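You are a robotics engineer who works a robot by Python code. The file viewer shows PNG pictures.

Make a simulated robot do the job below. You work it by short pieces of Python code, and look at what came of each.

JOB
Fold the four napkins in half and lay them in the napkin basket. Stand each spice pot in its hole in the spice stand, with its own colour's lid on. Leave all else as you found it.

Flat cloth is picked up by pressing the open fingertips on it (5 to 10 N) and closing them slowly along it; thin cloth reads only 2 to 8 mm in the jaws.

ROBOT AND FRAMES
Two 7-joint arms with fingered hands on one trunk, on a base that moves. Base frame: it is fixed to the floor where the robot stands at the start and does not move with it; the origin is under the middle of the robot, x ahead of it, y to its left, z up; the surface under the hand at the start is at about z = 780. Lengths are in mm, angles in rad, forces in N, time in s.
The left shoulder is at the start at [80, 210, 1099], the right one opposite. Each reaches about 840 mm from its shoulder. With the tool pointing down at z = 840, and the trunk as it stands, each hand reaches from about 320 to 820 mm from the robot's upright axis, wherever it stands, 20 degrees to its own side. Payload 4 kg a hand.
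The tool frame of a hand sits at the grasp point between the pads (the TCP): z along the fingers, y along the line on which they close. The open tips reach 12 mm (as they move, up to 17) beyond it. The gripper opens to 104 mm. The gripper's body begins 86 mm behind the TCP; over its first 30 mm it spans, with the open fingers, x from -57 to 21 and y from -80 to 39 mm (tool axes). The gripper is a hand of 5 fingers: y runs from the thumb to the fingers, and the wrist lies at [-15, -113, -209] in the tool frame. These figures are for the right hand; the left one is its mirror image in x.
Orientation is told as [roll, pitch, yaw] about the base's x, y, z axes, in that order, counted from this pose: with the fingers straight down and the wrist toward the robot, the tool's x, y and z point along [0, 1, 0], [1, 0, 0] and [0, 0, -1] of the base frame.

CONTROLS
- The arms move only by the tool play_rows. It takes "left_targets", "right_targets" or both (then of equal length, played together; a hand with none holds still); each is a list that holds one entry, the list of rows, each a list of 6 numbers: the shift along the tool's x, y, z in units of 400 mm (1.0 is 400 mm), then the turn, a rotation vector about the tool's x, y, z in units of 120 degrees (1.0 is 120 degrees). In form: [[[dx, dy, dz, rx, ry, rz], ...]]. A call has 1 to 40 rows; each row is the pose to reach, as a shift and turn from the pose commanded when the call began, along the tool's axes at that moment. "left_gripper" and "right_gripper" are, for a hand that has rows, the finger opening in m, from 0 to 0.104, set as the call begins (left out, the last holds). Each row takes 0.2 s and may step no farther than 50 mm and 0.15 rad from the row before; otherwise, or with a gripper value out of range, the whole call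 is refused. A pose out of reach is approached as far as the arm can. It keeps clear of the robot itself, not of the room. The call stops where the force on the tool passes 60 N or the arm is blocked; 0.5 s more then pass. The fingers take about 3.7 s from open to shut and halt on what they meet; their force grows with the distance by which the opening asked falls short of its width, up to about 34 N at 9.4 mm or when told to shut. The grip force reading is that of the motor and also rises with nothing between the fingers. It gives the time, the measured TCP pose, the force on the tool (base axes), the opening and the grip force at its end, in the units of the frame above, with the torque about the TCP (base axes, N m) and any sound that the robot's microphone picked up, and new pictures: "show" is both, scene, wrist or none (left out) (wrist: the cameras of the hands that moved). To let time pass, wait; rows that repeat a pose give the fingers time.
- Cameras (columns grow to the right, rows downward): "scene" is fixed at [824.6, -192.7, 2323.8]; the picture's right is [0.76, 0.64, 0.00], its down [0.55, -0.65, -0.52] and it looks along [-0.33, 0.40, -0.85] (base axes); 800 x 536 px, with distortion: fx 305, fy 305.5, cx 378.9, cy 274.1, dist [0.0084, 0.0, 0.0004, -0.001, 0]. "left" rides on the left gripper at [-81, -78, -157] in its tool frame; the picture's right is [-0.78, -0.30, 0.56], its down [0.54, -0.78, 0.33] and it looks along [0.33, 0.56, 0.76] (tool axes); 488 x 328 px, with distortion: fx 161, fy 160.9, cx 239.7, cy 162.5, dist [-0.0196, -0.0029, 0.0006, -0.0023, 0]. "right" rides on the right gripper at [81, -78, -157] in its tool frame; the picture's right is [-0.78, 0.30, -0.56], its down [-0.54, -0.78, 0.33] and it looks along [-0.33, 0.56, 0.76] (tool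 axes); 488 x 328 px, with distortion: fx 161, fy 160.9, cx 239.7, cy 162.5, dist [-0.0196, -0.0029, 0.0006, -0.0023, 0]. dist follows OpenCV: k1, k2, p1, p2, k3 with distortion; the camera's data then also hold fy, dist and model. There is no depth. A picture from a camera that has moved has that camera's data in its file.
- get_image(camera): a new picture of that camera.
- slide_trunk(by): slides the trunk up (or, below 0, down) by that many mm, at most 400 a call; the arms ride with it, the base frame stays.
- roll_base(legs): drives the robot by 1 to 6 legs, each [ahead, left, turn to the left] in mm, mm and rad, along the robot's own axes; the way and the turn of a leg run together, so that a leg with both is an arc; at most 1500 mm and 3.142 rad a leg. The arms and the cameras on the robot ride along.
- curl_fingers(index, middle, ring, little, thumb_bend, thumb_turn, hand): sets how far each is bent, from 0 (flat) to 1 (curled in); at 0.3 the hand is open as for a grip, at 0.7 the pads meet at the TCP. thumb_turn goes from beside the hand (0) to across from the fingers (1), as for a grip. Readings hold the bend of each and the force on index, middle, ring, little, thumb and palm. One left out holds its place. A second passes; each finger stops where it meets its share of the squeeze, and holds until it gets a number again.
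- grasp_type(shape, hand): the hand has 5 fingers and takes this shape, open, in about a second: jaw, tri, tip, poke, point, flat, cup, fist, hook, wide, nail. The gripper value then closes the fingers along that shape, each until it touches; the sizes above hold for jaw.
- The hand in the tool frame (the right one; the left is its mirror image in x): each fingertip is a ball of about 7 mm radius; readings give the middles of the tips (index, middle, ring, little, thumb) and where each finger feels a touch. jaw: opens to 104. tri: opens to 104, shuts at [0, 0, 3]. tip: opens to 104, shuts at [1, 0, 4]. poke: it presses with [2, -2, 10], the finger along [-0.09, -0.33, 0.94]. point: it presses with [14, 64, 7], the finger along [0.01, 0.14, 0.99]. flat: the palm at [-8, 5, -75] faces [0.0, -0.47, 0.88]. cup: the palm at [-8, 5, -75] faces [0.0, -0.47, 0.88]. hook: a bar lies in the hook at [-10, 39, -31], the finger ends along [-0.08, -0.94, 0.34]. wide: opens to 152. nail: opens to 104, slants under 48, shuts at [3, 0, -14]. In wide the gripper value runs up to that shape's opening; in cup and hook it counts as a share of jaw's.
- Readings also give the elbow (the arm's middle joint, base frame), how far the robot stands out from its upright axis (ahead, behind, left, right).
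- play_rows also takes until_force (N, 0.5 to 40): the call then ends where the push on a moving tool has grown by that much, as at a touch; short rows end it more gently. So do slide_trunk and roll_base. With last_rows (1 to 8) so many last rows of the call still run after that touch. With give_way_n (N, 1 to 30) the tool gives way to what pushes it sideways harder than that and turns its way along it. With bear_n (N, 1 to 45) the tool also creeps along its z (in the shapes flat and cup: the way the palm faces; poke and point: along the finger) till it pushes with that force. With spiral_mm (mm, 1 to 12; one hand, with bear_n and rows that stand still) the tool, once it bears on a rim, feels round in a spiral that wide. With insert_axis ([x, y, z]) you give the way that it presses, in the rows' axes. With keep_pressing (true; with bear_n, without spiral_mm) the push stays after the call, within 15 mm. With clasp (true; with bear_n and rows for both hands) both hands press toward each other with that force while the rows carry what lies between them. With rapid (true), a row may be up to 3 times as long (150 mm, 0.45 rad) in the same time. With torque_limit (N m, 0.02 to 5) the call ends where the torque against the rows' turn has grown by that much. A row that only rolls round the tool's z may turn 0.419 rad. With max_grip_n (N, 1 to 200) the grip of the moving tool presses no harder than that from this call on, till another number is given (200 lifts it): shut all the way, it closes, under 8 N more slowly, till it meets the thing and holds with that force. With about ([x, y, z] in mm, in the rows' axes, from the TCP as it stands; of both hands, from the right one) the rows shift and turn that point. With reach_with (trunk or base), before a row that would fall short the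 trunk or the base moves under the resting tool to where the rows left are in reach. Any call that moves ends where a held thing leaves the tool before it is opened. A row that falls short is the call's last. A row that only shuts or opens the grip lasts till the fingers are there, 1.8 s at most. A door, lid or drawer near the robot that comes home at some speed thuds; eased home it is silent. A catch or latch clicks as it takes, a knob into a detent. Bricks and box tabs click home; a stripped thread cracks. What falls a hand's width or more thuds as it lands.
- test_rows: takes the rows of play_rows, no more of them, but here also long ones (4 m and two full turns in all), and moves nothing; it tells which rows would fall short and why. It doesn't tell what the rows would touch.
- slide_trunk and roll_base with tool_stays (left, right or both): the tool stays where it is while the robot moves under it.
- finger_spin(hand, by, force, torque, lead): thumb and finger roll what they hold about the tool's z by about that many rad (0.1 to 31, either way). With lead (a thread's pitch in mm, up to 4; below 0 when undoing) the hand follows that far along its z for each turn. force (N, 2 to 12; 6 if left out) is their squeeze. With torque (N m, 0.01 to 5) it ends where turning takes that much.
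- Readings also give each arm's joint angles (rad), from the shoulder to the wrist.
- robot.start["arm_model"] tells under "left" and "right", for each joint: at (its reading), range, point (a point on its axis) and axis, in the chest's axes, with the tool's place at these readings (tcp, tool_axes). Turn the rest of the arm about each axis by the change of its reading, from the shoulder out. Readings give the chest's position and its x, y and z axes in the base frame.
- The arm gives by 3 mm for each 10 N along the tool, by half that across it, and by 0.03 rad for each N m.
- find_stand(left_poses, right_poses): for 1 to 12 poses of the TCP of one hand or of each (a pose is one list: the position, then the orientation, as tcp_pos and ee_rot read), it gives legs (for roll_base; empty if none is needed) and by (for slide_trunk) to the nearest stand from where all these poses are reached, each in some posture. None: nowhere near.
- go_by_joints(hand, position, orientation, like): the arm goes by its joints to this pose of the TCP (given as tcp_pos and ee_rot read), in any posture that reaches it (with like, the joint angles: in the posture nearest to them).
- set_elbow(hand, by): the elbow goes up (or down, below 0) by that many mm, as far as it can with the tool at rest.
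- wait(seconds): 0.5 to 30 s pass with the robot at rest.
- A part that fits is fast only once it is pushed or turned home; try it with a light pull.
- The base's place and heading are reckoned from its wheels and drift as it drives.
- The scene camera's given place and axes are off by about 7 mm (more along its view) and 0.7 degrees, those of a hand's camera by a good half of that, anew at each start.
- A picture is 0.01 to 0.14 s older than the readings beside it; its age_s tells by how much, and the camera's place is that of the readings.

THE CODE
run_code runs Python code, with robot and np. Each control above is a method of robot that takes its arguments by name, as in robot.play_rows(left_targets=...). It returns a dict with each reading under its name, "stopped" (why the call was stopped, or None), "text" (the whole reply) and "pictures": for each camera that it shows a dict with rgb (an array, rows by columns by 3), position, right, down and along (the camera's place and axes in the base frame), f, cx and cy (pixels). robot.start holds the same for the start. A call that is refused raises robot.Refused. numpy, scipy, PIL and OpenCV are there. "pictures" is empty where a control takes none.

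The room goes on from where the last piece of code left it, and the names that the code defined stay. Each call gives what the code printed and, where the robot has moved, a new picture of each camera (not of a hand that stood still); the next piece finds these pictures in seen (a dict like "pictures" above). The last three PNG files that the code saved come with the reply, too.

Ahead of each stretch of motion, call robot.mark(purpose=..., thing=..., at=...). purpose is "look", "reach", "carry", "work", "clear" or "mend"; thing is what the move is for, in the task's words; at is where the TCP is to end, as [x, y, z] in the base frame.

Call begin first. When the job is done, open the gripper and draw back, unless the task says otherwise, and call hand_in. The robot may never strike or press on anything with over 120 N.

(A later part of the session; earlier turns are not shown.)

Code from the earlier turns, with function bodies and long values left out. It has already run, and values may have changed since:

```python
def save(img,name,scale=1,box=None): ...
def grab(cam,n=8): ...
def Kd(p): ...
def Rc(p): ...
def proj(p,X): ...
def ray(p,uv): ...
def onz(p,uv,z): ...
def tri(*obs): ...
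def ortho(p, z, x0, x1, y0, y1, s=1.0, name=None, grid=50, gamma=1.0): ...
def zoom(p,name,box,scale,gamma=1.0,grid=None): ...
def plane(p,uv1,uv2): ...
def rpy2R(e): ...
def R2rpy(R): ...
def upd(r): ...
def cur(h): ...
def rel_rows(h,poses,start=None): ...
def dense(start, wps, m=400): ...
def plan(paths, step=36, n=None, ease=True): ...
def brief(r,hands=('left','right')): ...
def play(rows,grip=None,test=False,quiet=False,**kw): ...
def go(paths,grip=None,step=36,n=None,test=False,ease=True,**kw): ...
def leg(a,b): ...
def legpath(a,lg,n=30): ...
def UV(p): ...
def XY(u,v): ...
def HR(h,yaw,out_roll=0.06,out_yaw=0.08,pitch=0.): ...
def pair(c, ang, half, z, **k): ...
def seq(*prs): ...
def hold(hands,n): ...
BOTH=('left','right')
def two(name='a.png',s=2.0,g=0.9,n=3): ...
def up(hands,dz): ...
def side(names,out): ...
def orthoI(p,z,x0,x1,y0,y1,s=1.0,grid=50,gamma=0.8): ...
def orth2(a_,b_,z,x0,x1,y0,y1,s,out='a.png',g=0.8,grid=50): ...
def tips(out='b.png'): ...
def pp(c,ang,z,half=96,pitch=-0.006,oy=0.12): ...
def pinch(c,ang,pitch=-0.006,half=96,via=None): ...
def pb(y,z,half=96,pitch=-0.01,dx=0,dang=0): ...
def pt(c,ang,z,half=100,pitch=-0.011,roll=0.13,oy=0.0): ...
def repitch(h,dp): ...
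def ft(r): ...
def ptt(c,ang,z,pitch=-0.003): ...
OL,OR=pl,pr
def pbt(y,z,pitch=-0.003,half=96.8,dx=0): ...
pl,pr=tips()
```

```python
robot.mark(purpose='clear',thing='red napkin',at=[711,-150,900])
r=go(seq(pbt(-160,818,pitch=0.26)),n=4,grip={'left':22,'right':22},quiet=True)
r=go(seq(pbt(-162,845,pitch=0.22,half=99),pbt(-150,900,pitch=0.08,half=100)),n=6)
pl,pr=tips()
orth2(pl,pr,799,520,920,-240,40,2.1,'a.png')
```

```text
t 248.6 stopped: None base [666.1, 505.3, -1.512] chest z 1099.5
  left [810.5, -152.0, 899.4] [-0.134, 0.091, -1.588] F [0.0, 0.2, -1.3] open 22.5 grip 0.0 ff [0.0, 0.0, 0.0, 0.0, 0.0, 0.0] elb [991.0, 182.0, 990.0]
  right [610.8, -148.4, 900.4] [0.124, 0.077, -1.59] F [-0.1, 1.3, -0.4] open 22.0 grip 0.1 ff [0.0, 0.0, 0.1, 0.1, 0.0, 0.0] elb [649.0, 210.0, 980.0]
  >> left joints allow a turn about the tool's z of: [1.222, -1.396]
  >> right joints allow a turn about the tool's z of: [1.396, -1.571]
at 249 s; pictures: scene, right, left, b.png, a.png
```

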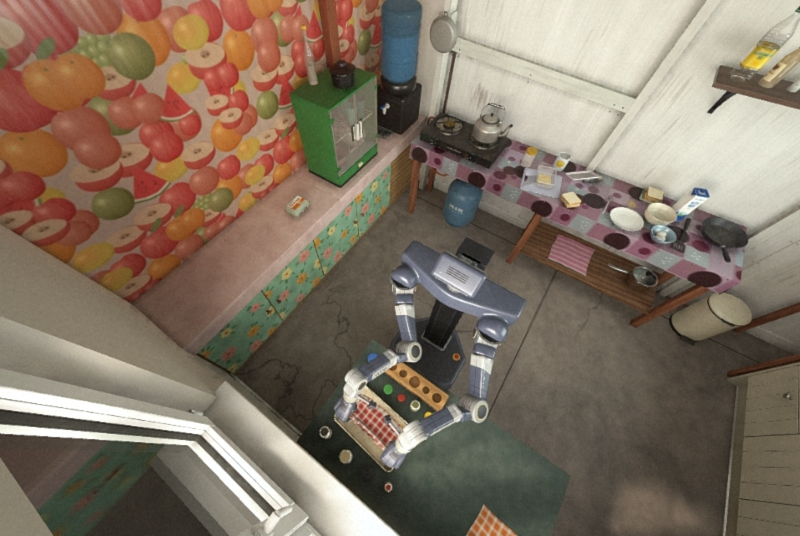

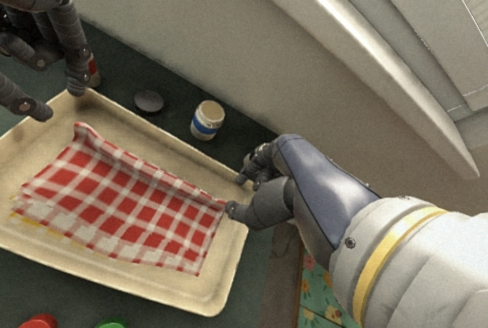

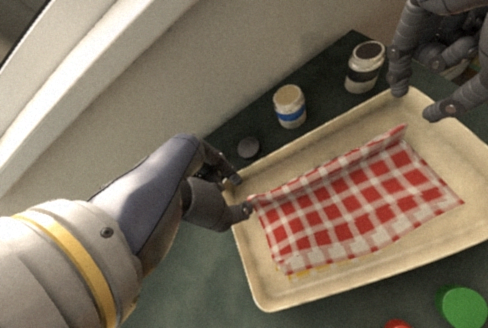

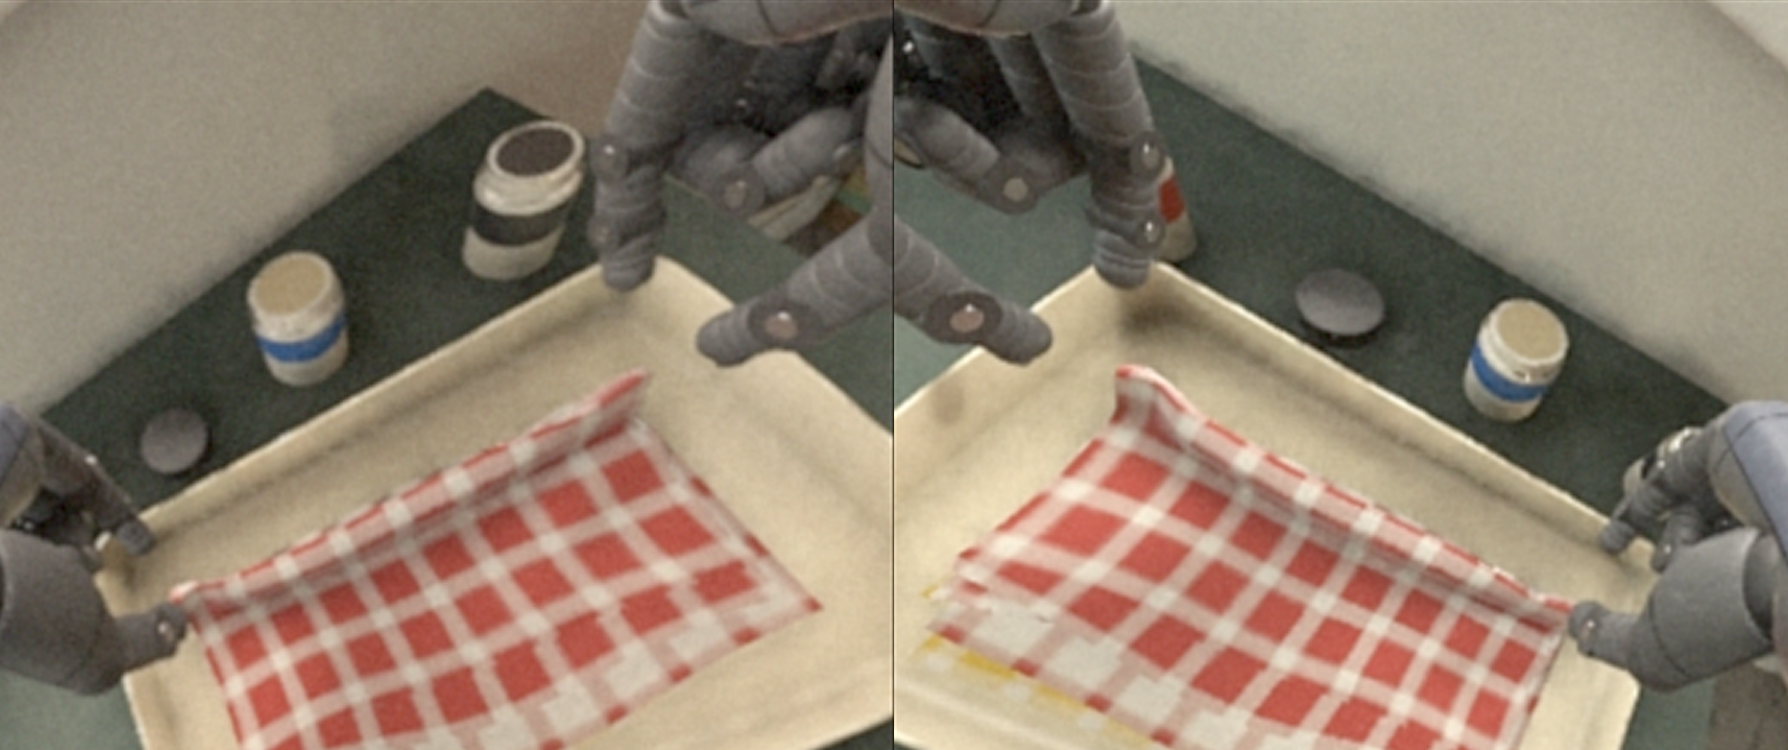

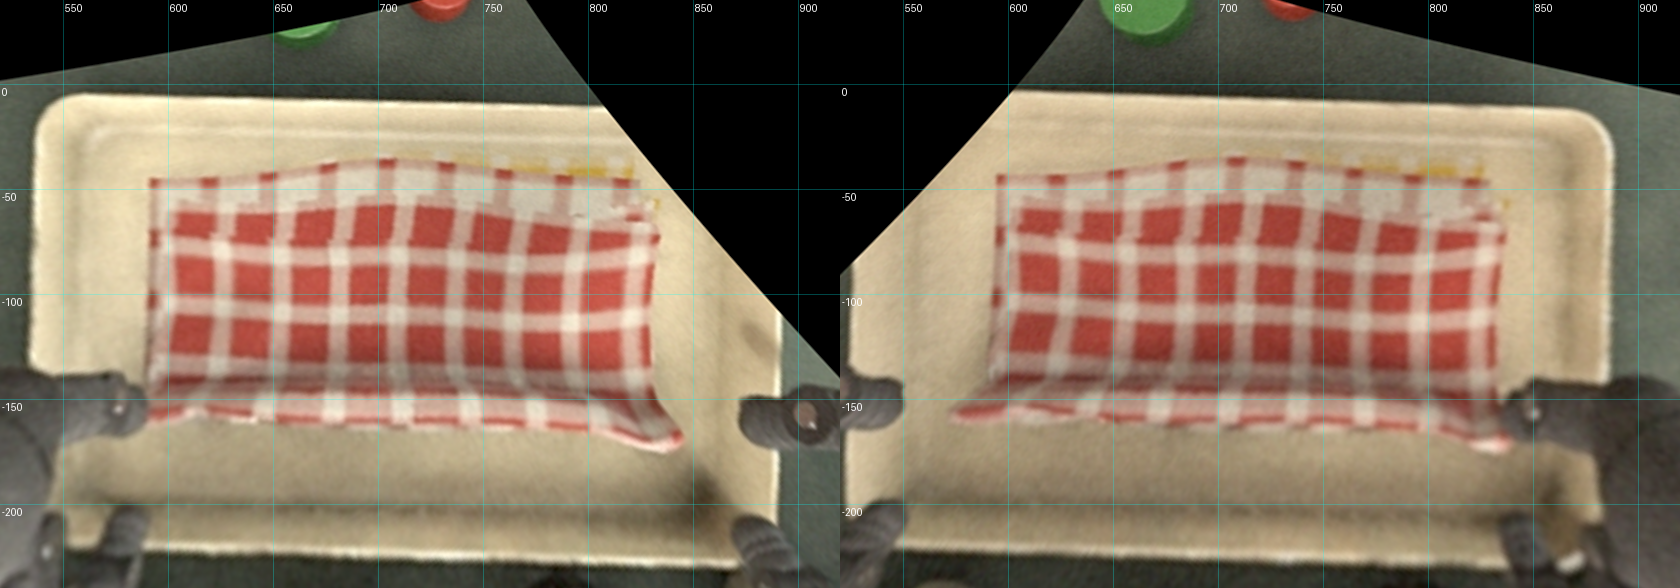

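```python
L4=grab('left',6);R4=grab('right',6)
robot.mark(purpose='reach',thing='orange napkin',at=[1360,-185,793])
r=upd(robot.roll_base(legs=[[0,645,0]])); brief(r,BOTH)
pl=grab('left',4);pr=grab('right',4)
orth2(pl,pr,782,1200,1530,-360,-20,2.5,'a.png')
side([zoom(pl,None,(190,0,488,250),3,0.7),zoom(pr,None,(0,0,298,250),3,0.7)],'b.png')
```

```text
t 252.7 stopped: None base [1317.6, 551.7, -1.518] chest z 1099.6
  left [1453.9, -110.5, 899.6] [-0.134, 0.086, -1.599] F [-0.3, 0.9, -1.4] open 22.5 grip 0.1 ff [0.1, 0.1, 0.0, 0.0, 0.0, 0.0] elb [1637.0, 223.0, 990.0]
  right [1254.7, -104.5, 900.2] [0.122, 0.077, -1.6] F [-1.0, 1.2, 0.3] open 22.0 grip 0.0 ff [0.0, 0.0, 0.0, 0.0, 0.0, 0.1] elb [1295.0, 253.0, 980.0]
at 253 s; pictures: scene, right, left, a.png, b.png
```

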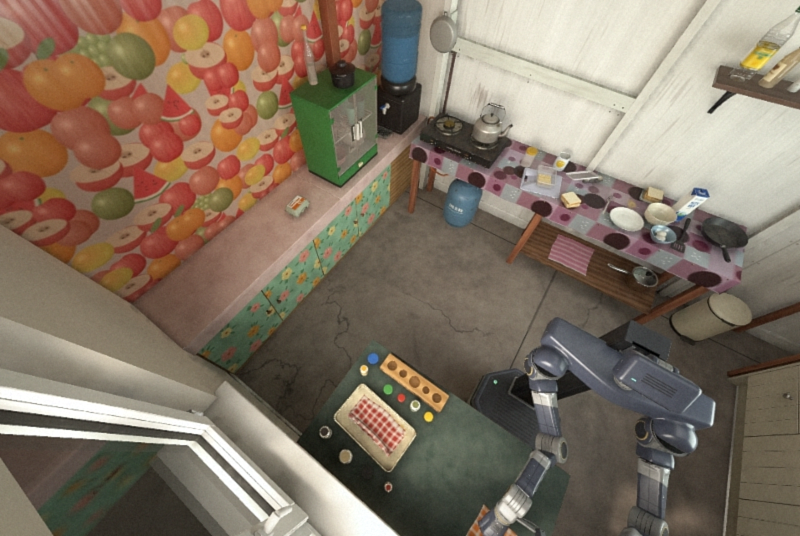

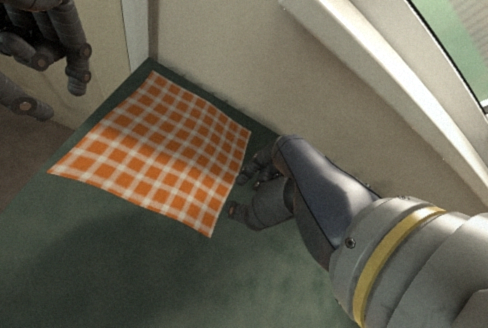

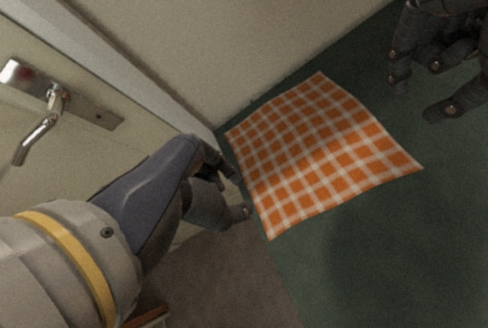

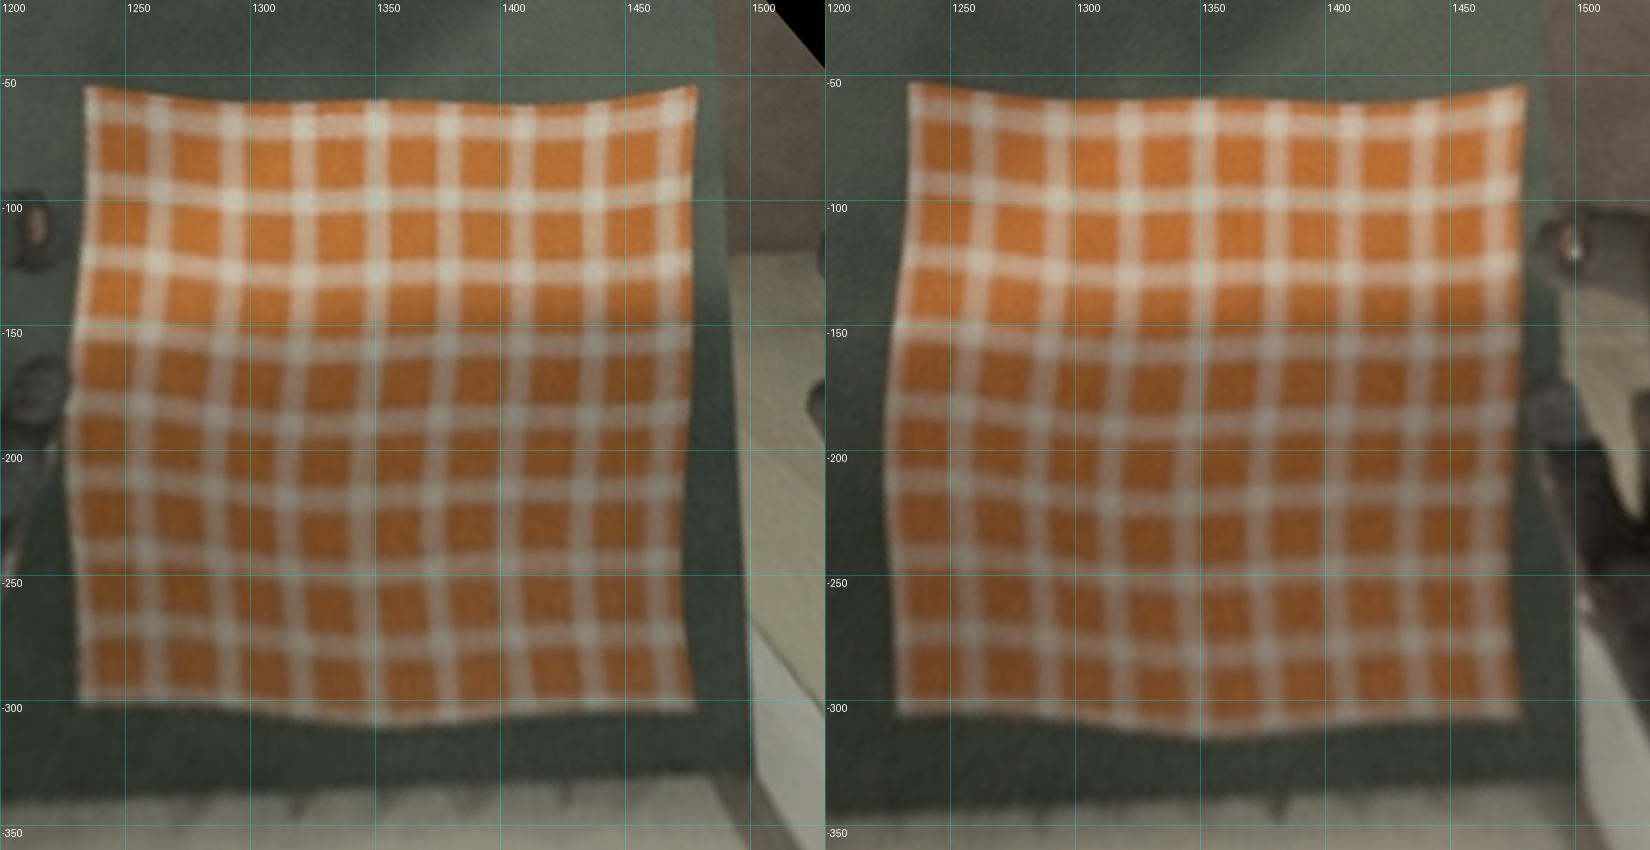

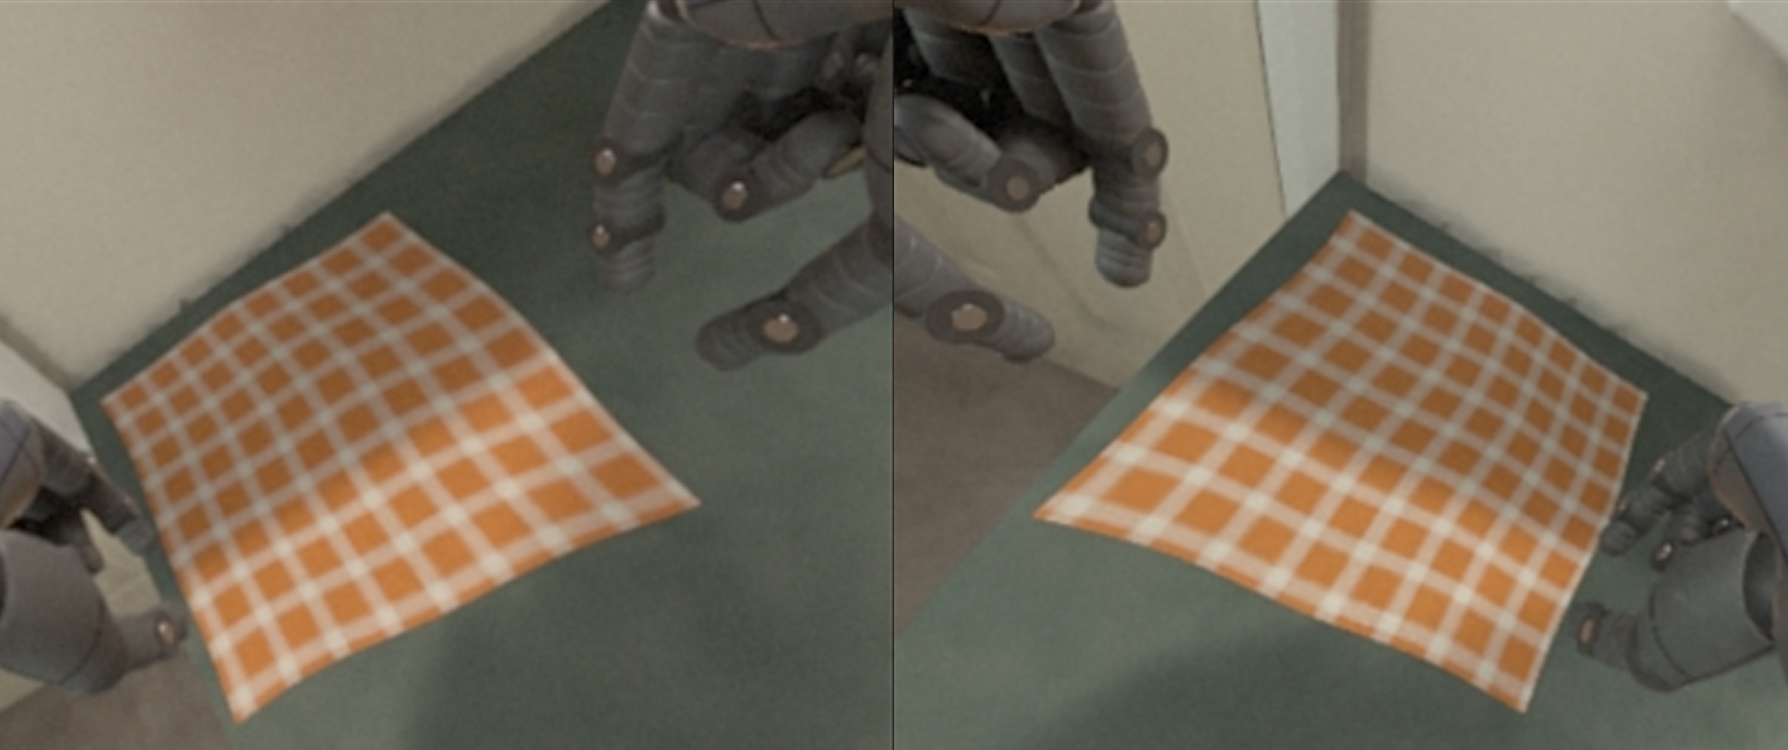

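```python
print(tri((pl,(17,162)),(OL,(92,139))))
print(tri((pl,(54,92)),(OL,(120,95))))
c=(1351,-181); ang=-0.012
r=go(seq(pt((1352,-160),ang,850,half=101,pitch=0.004),pt(c,ang,815,half=101,pitch=0.004),pt(c,ang,790,half=101,pitch=0.004)),test=True)
```

```text
(array([1759.396, -304.204, 1013.317]), [array([-1. , -0.7]), array([0.5, 0.5])])
(array([1642.013, -368.421, 1025.629]), [array([-1.3, -1.8]), array([0.6, 1.1])])
every row is in reach
left fingertips at the last pose, as now bent (base frame): [[1450.0, -200.0, 786.0], [1465.0, -180.0, 836.0], [1483.0, -176.0, 842.0], [1496.0, -175.0, 847.0], [1451.0, -163.0, 787.0]]
right fingertips at the last pose, as now bent (base frame): [[1249.0, -198.0, 786.0], [1234.0, -176.0, 836.0], [1217.0, -173.0, 841.0], [1205.0, -172.0, 847.0], [1250.0, -161.0, 787.0]]
at 253 s; pictures: scene
```

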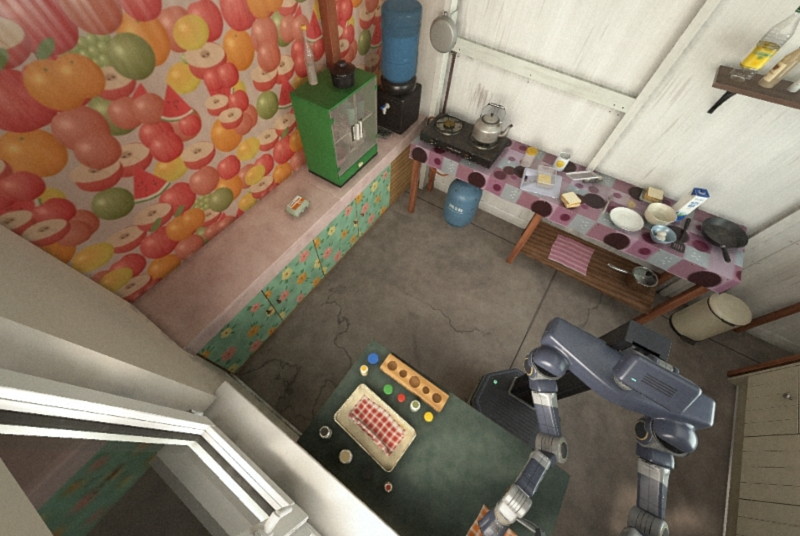

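```python
r=go(seq(pt((1352,-160),ang,850,half=101,pitch=0.02),pt((1351,-179),ang,815,half=101,pitch=0.004),pt(c,ang,799,half=101,pitch=0.004)),grip={'left':57,'right':57},n=8); ft(r)
pl,pr=tips()
orth2(pl,pr,782,1200,1530,-340,-40,2.5,'a.png')
```

```text
t 254.7 stopped: None base [1317.7, 551.8, -1.518] chest z 1099.6
  left [1451.1, -182.5, 799.0] [-0.134, 0.005, -1.586] F [0.1, 0.1, 1.4] open 55.7 grip 0.1 ff [0.0, 0.0, 0.0, 0.0, 0.0, 0.0] elb [1593.0, 215.0, 975.0]
  right [1249.6, -180.1, 799.1] [0.129, 0.007, -1.583] F [-1.8, 0.9, -0.6] open 55.9 grip 0.2 ff [0.0, 0.0, 0.1, 0.1, 0.0, 0.1] elb [1250.0, 230.0, 962.0]
  >> left joints allow a turn about the tool's z of: [0.698, -0.873]
  >> right joints allow a turn about the tool's z of: [0.873, -0.873]
left tips [-0.1, 35.1, 4.3] [-0.3, -37.6, 2.6]
right tips [-0.2, 35.1, 4.0] [-0.1, -36.8, 2.5]
at 255 s; pictures: scene, right, left, b.png, a.png
```

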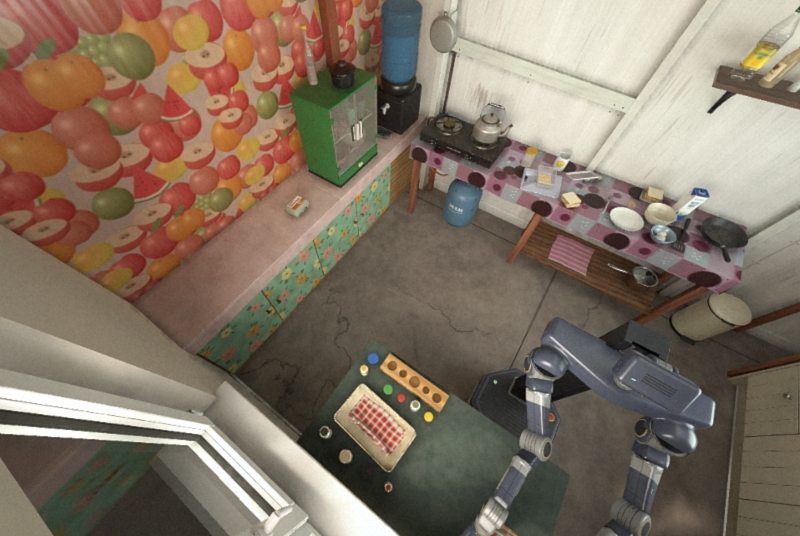

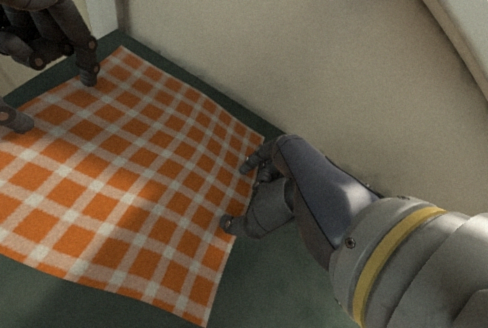

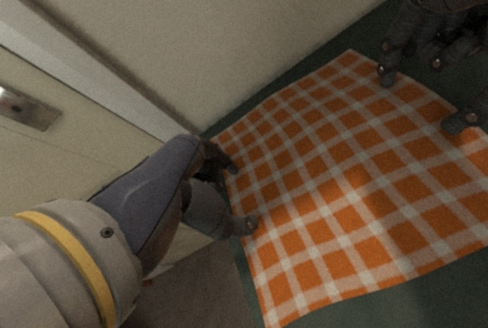

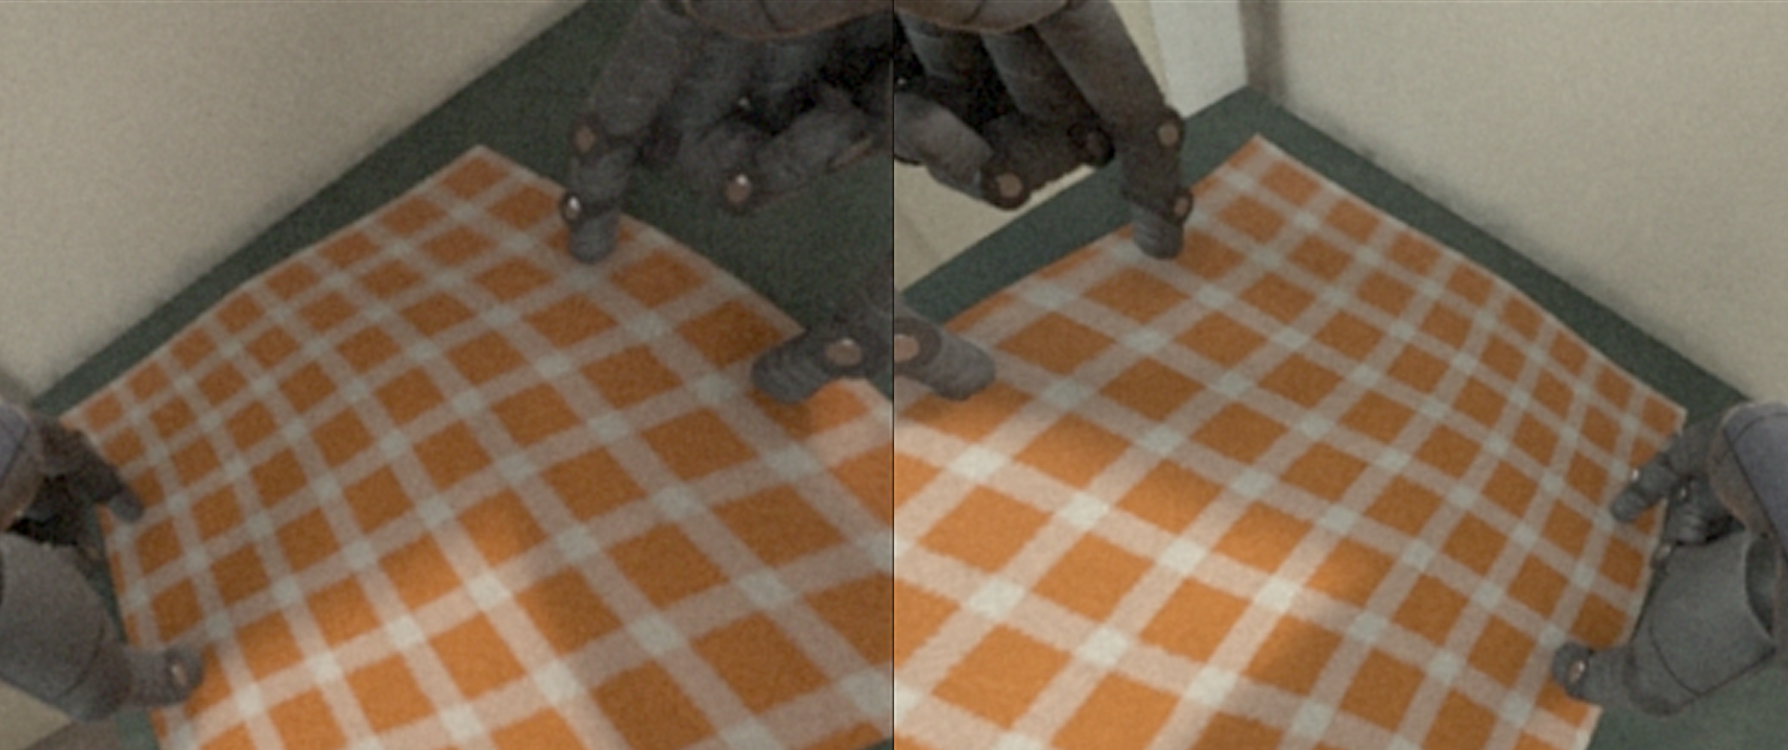

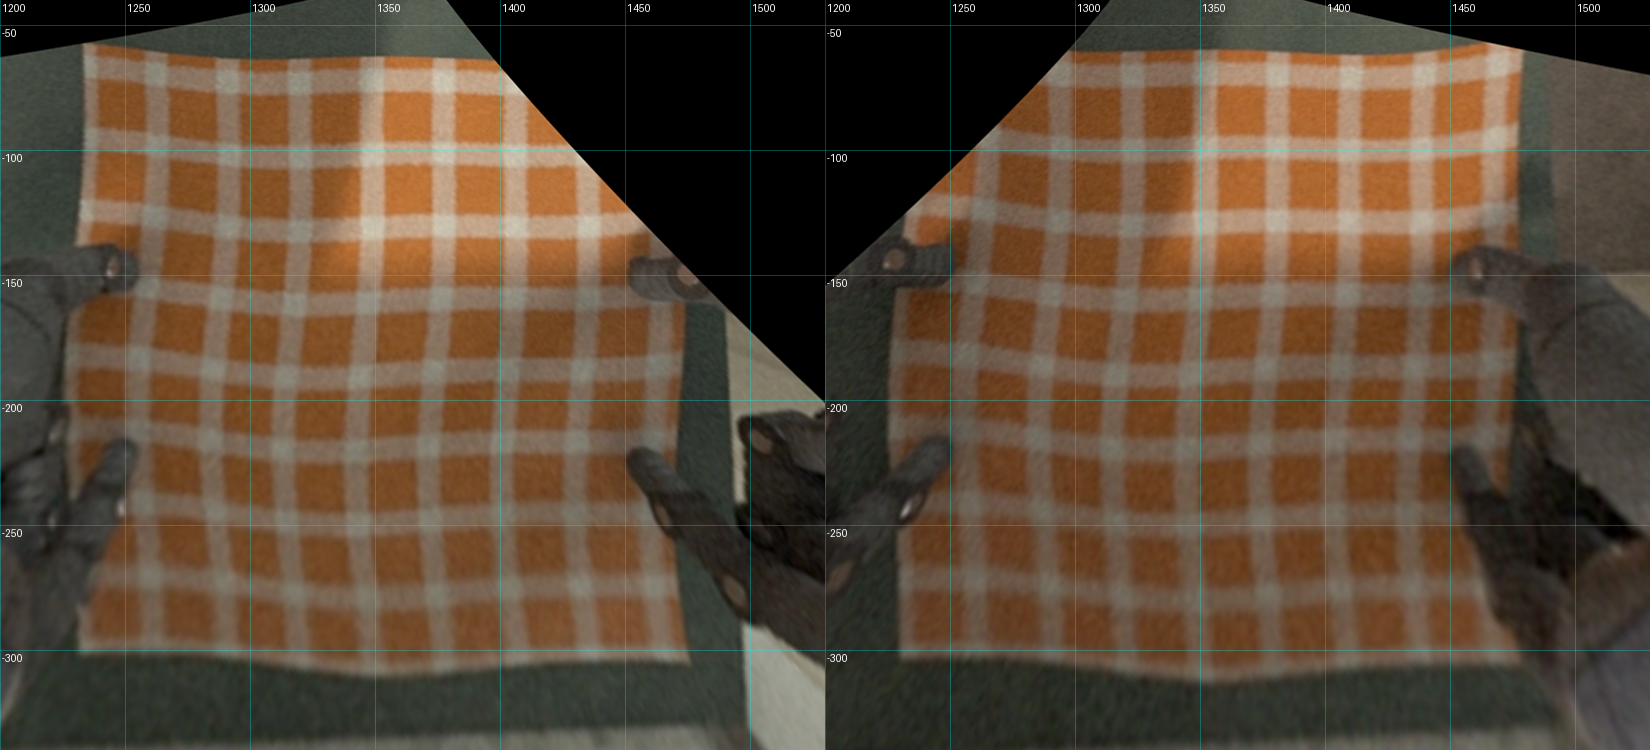

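```python
robot.mark(purpose='work',thing='orange napkin',at=[1351,-181,792])
r=go(seq(pt((1350.5,-181),ang,793.5,half=101,pitch=0.002)),n=2,quiet=True)
r=play(hold(BOTH,6),bear_n=8); ft(r)
r=play(hold(BOTH,14),grip={'left':0,'right':0},max_grip_n=7.5); ft(r)
pl,pr=tips()
orth2(pl,pr,782,1200,1530,-340,-40,2.5,'a.png')
```

```text
t 257.3 stopped: None base [1317.7, 551.8, -1.518] chest z 1099.7
  left [1451.1, -182.3, 792.4] [-0.129, -0.002, -1.58] F [1.2, 0.8, 7.4] open 56.6 grip 0.0 ff [0.0, 0.0, 0.0, 0.0, 0.0, 0.0] elb [1591.0, 216.0, 972.0]
  right [1249.8, -180.0, 793.5] [0.134, 0.002, -1.583] F [-2.4, 0.3, 9.7] open 59.6 grip 2.1 ff [0.1, 0.0, 0.0, 0.0, 0.2, 0.0] elb [1248.0, 231.0, 960.0]
  >> left_mean force: [0.9, 0.05, 5.86]
  >> right_mean force: [-2.31, 0.94, 6.54]
  >> left joints allow a turn about the tool's z of: [0.698, -0.873]
  >> right joints allow a turn about the tool's z of: [0.873, -0.873]
left tips [-0.1, 35.1, 4.3] [-0.3, -37.6, 2.6]
right tips [0.3, 35.6, 4.5] [-0.1, -36.8, 2.5]
t 261.2 stopped: stopped in row 9 (left hand): the held thing left the tool; the commanded pose is now the measured one base [1317.7, 551.6, -1.518] chest z 1099.4
  left [1449.9, -183.6, 792.6] [-0.129, -0.002, -1.578] F [-0.4, -0.9, 2.1] open 7.8 grip 0.0 ff [0.0, 0.0, 0.0, 0.0, 0.0, 0.1] elb [1591.0, 216.0, 972.0]
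  right [1250.8, -180.1, 792.6] [0.134, 0.004, -1.583] F [-1.7, 2.4, 1.5] open 11.1 grip 7.4 ff [0.0, 0.1, 0.1, 0.1, 0.0, 0.0] elb [1250.0, 232.0, 959.0]
  >> left_mean force: [0.1, 1.54, 6.48]
  >> right_mean force: [-1.37, 5.91, 9.1]
  >> left joints allow a turn about the tool's z of: [0.698, -0.873]
  >> right joints allow a turn about the tool's z of: [0.873, -0.873]
  >> stopped in row 9 (left hand): the held thing left the tool; the commanded pose is now the measured one
left tips [-2.5, 4.2, 4.0] [-0.6, -18.7, 2.7]
right tips [1.5, 5.1, 2.2] [0.5, -9.6, 2.4]
at 261 s; pictures: scene, right, left, b.png, a.png
```

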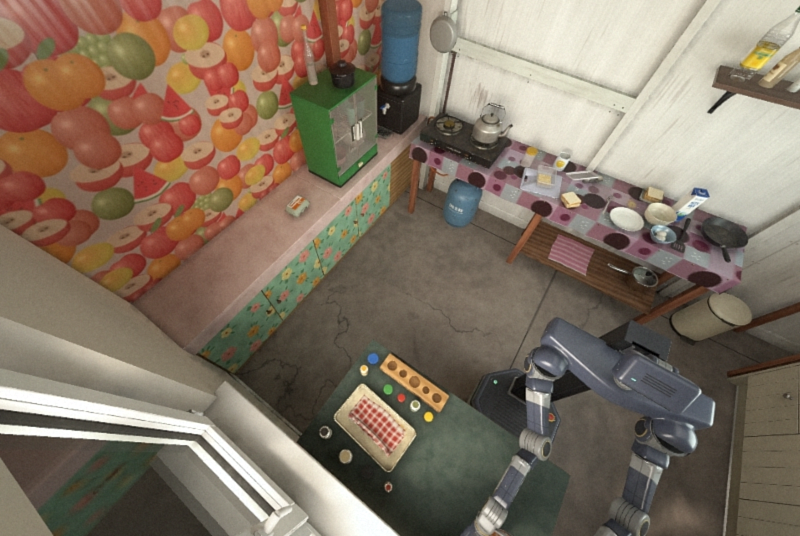

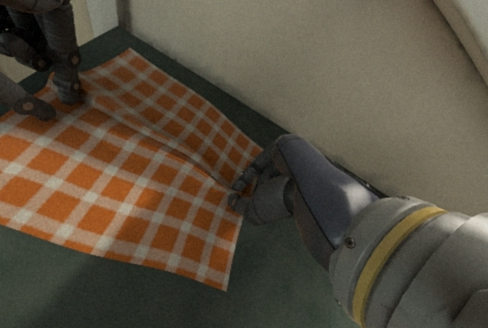

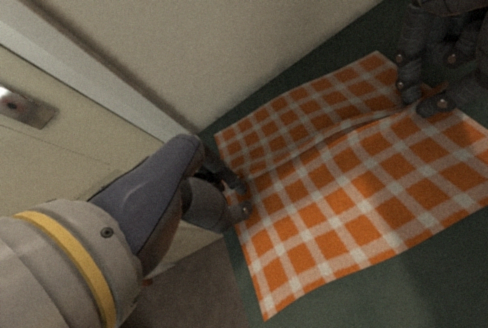

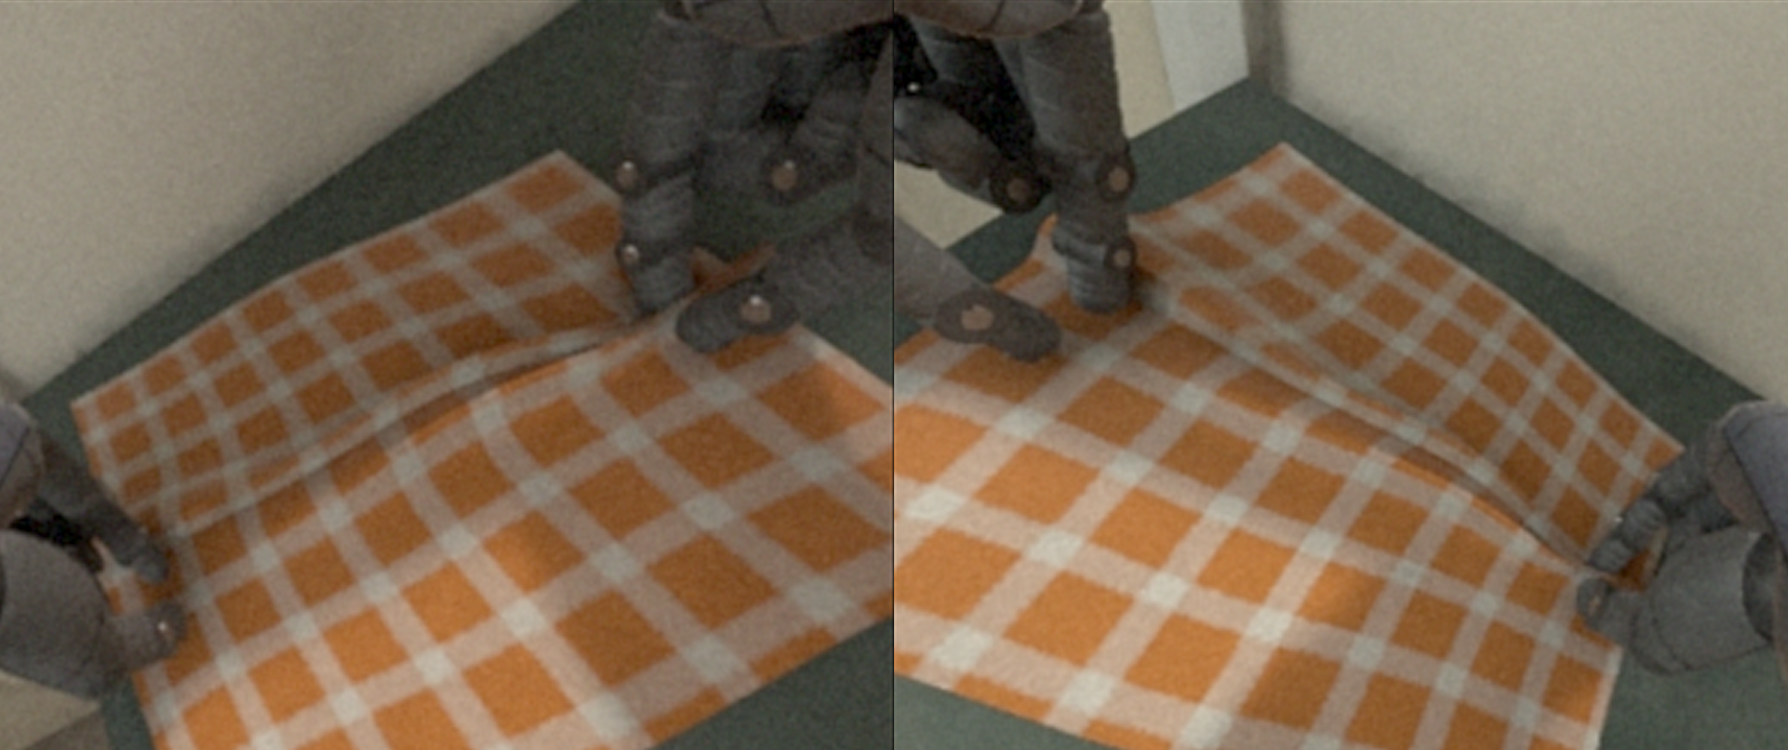

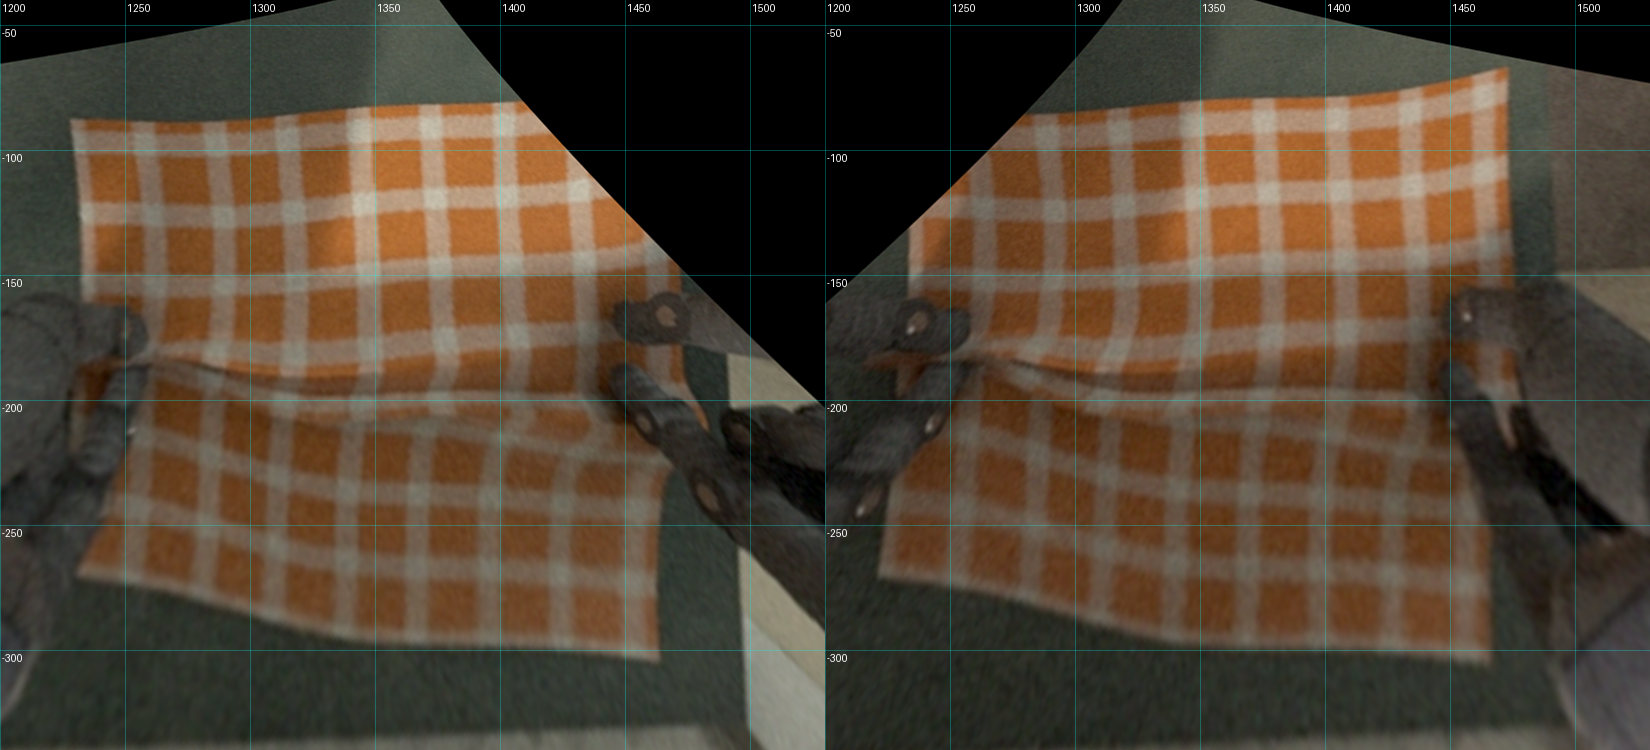

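```python
robot.mark(purpose='mend',thing='orange napkin',at=[1450,-190,793])
pL,RLo=cur('left'); pR,RRo=cur('right')
r=go({'left':[(pL+[0,0,18],RLo)],'right':[(pR+[0,0,1.0],RRo)]},n=3,grip={'right':0},max_grip_n=12); ft(r)
r=go({'left':[(pL+[0,-5,30],RLo)],'right':[(pR+[0,-2,24],RRo)]},n=6,grip={'left':54}); ft(r)
pl,pr=tips()
orth2(pl,pr,782,1200,1530,-340,-40,2.5,'a.png')
```

```text
t 262.3 stopped: None base [1317.7, 551.8, -1.518] chest z 1099.6
  left [1450.1, -183.0, 809.3] [-0.129, -0.002, -1.578] F [-0.3, 0.2, -0.7] open 0.0 grip 5.4 ff [0.0, 0.0, 0.0, 0.0, 0.0, 0.0] elb [1593.0, 214.0, 977.0]
  right [1250.4, -179.2, 792.9] [0.134, 0.002, -1.583] F [-1.7, 1.5, 2.3] open 7.6 grip 11.8 ff [0.0, 0.0, 0.0, 0.1, 0.0, 0.1] elb [1250.0, 233.0, 958.0]
  >> left joints allow a turn about the tool's z of: [0.698, -0.873]
  >> right joints allow a turn about the tool's z of: [0.873, -0.873]
left tips [-1.4, 4.5, 3.2] [0.3, -8.4, 4.1]
right tips [1.5, 5.1, 2.2] [1.4, -9.2, 2.4]
t 264.2 stopped: None base [1317.7, 551.8, -1.518] chest z 1099.5
  left [1450.0, -188.8, 823.0] [-0.129, -0.002, -1.578] F [0.7, 0.8, -0.4] open 53.6 grip 0.0 ff [0.1, 0.0, 0.0, 0.0, 0.0, 0.1] elb [1590.0, 209.0, 987.0]
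  right [1250.5, -182.6, 816.2] [0.134, 0.002, -1.583] F [-1.1, 1.6, -0.1] open 7.1 grip 11.6 ff [0.1, 0.1, 0.1, 0.1, 0.0, 0.0] elb [1251.0, 227.0, 968.0]
  >> left joints allow a turn about the tool's z of: [0.698, -0.873]
  >> right joints allow a turn about the tool's z of: [0.873, -0.873]
left tips [0.1, 33.8, 4.4] [0.4, -35.1, 2.3]
right tips [2.2, 5.8, 2.4] [0.0, -9.0, 2.2]
at 264 s; pictures: scene, right, left, b.png, a.png
```

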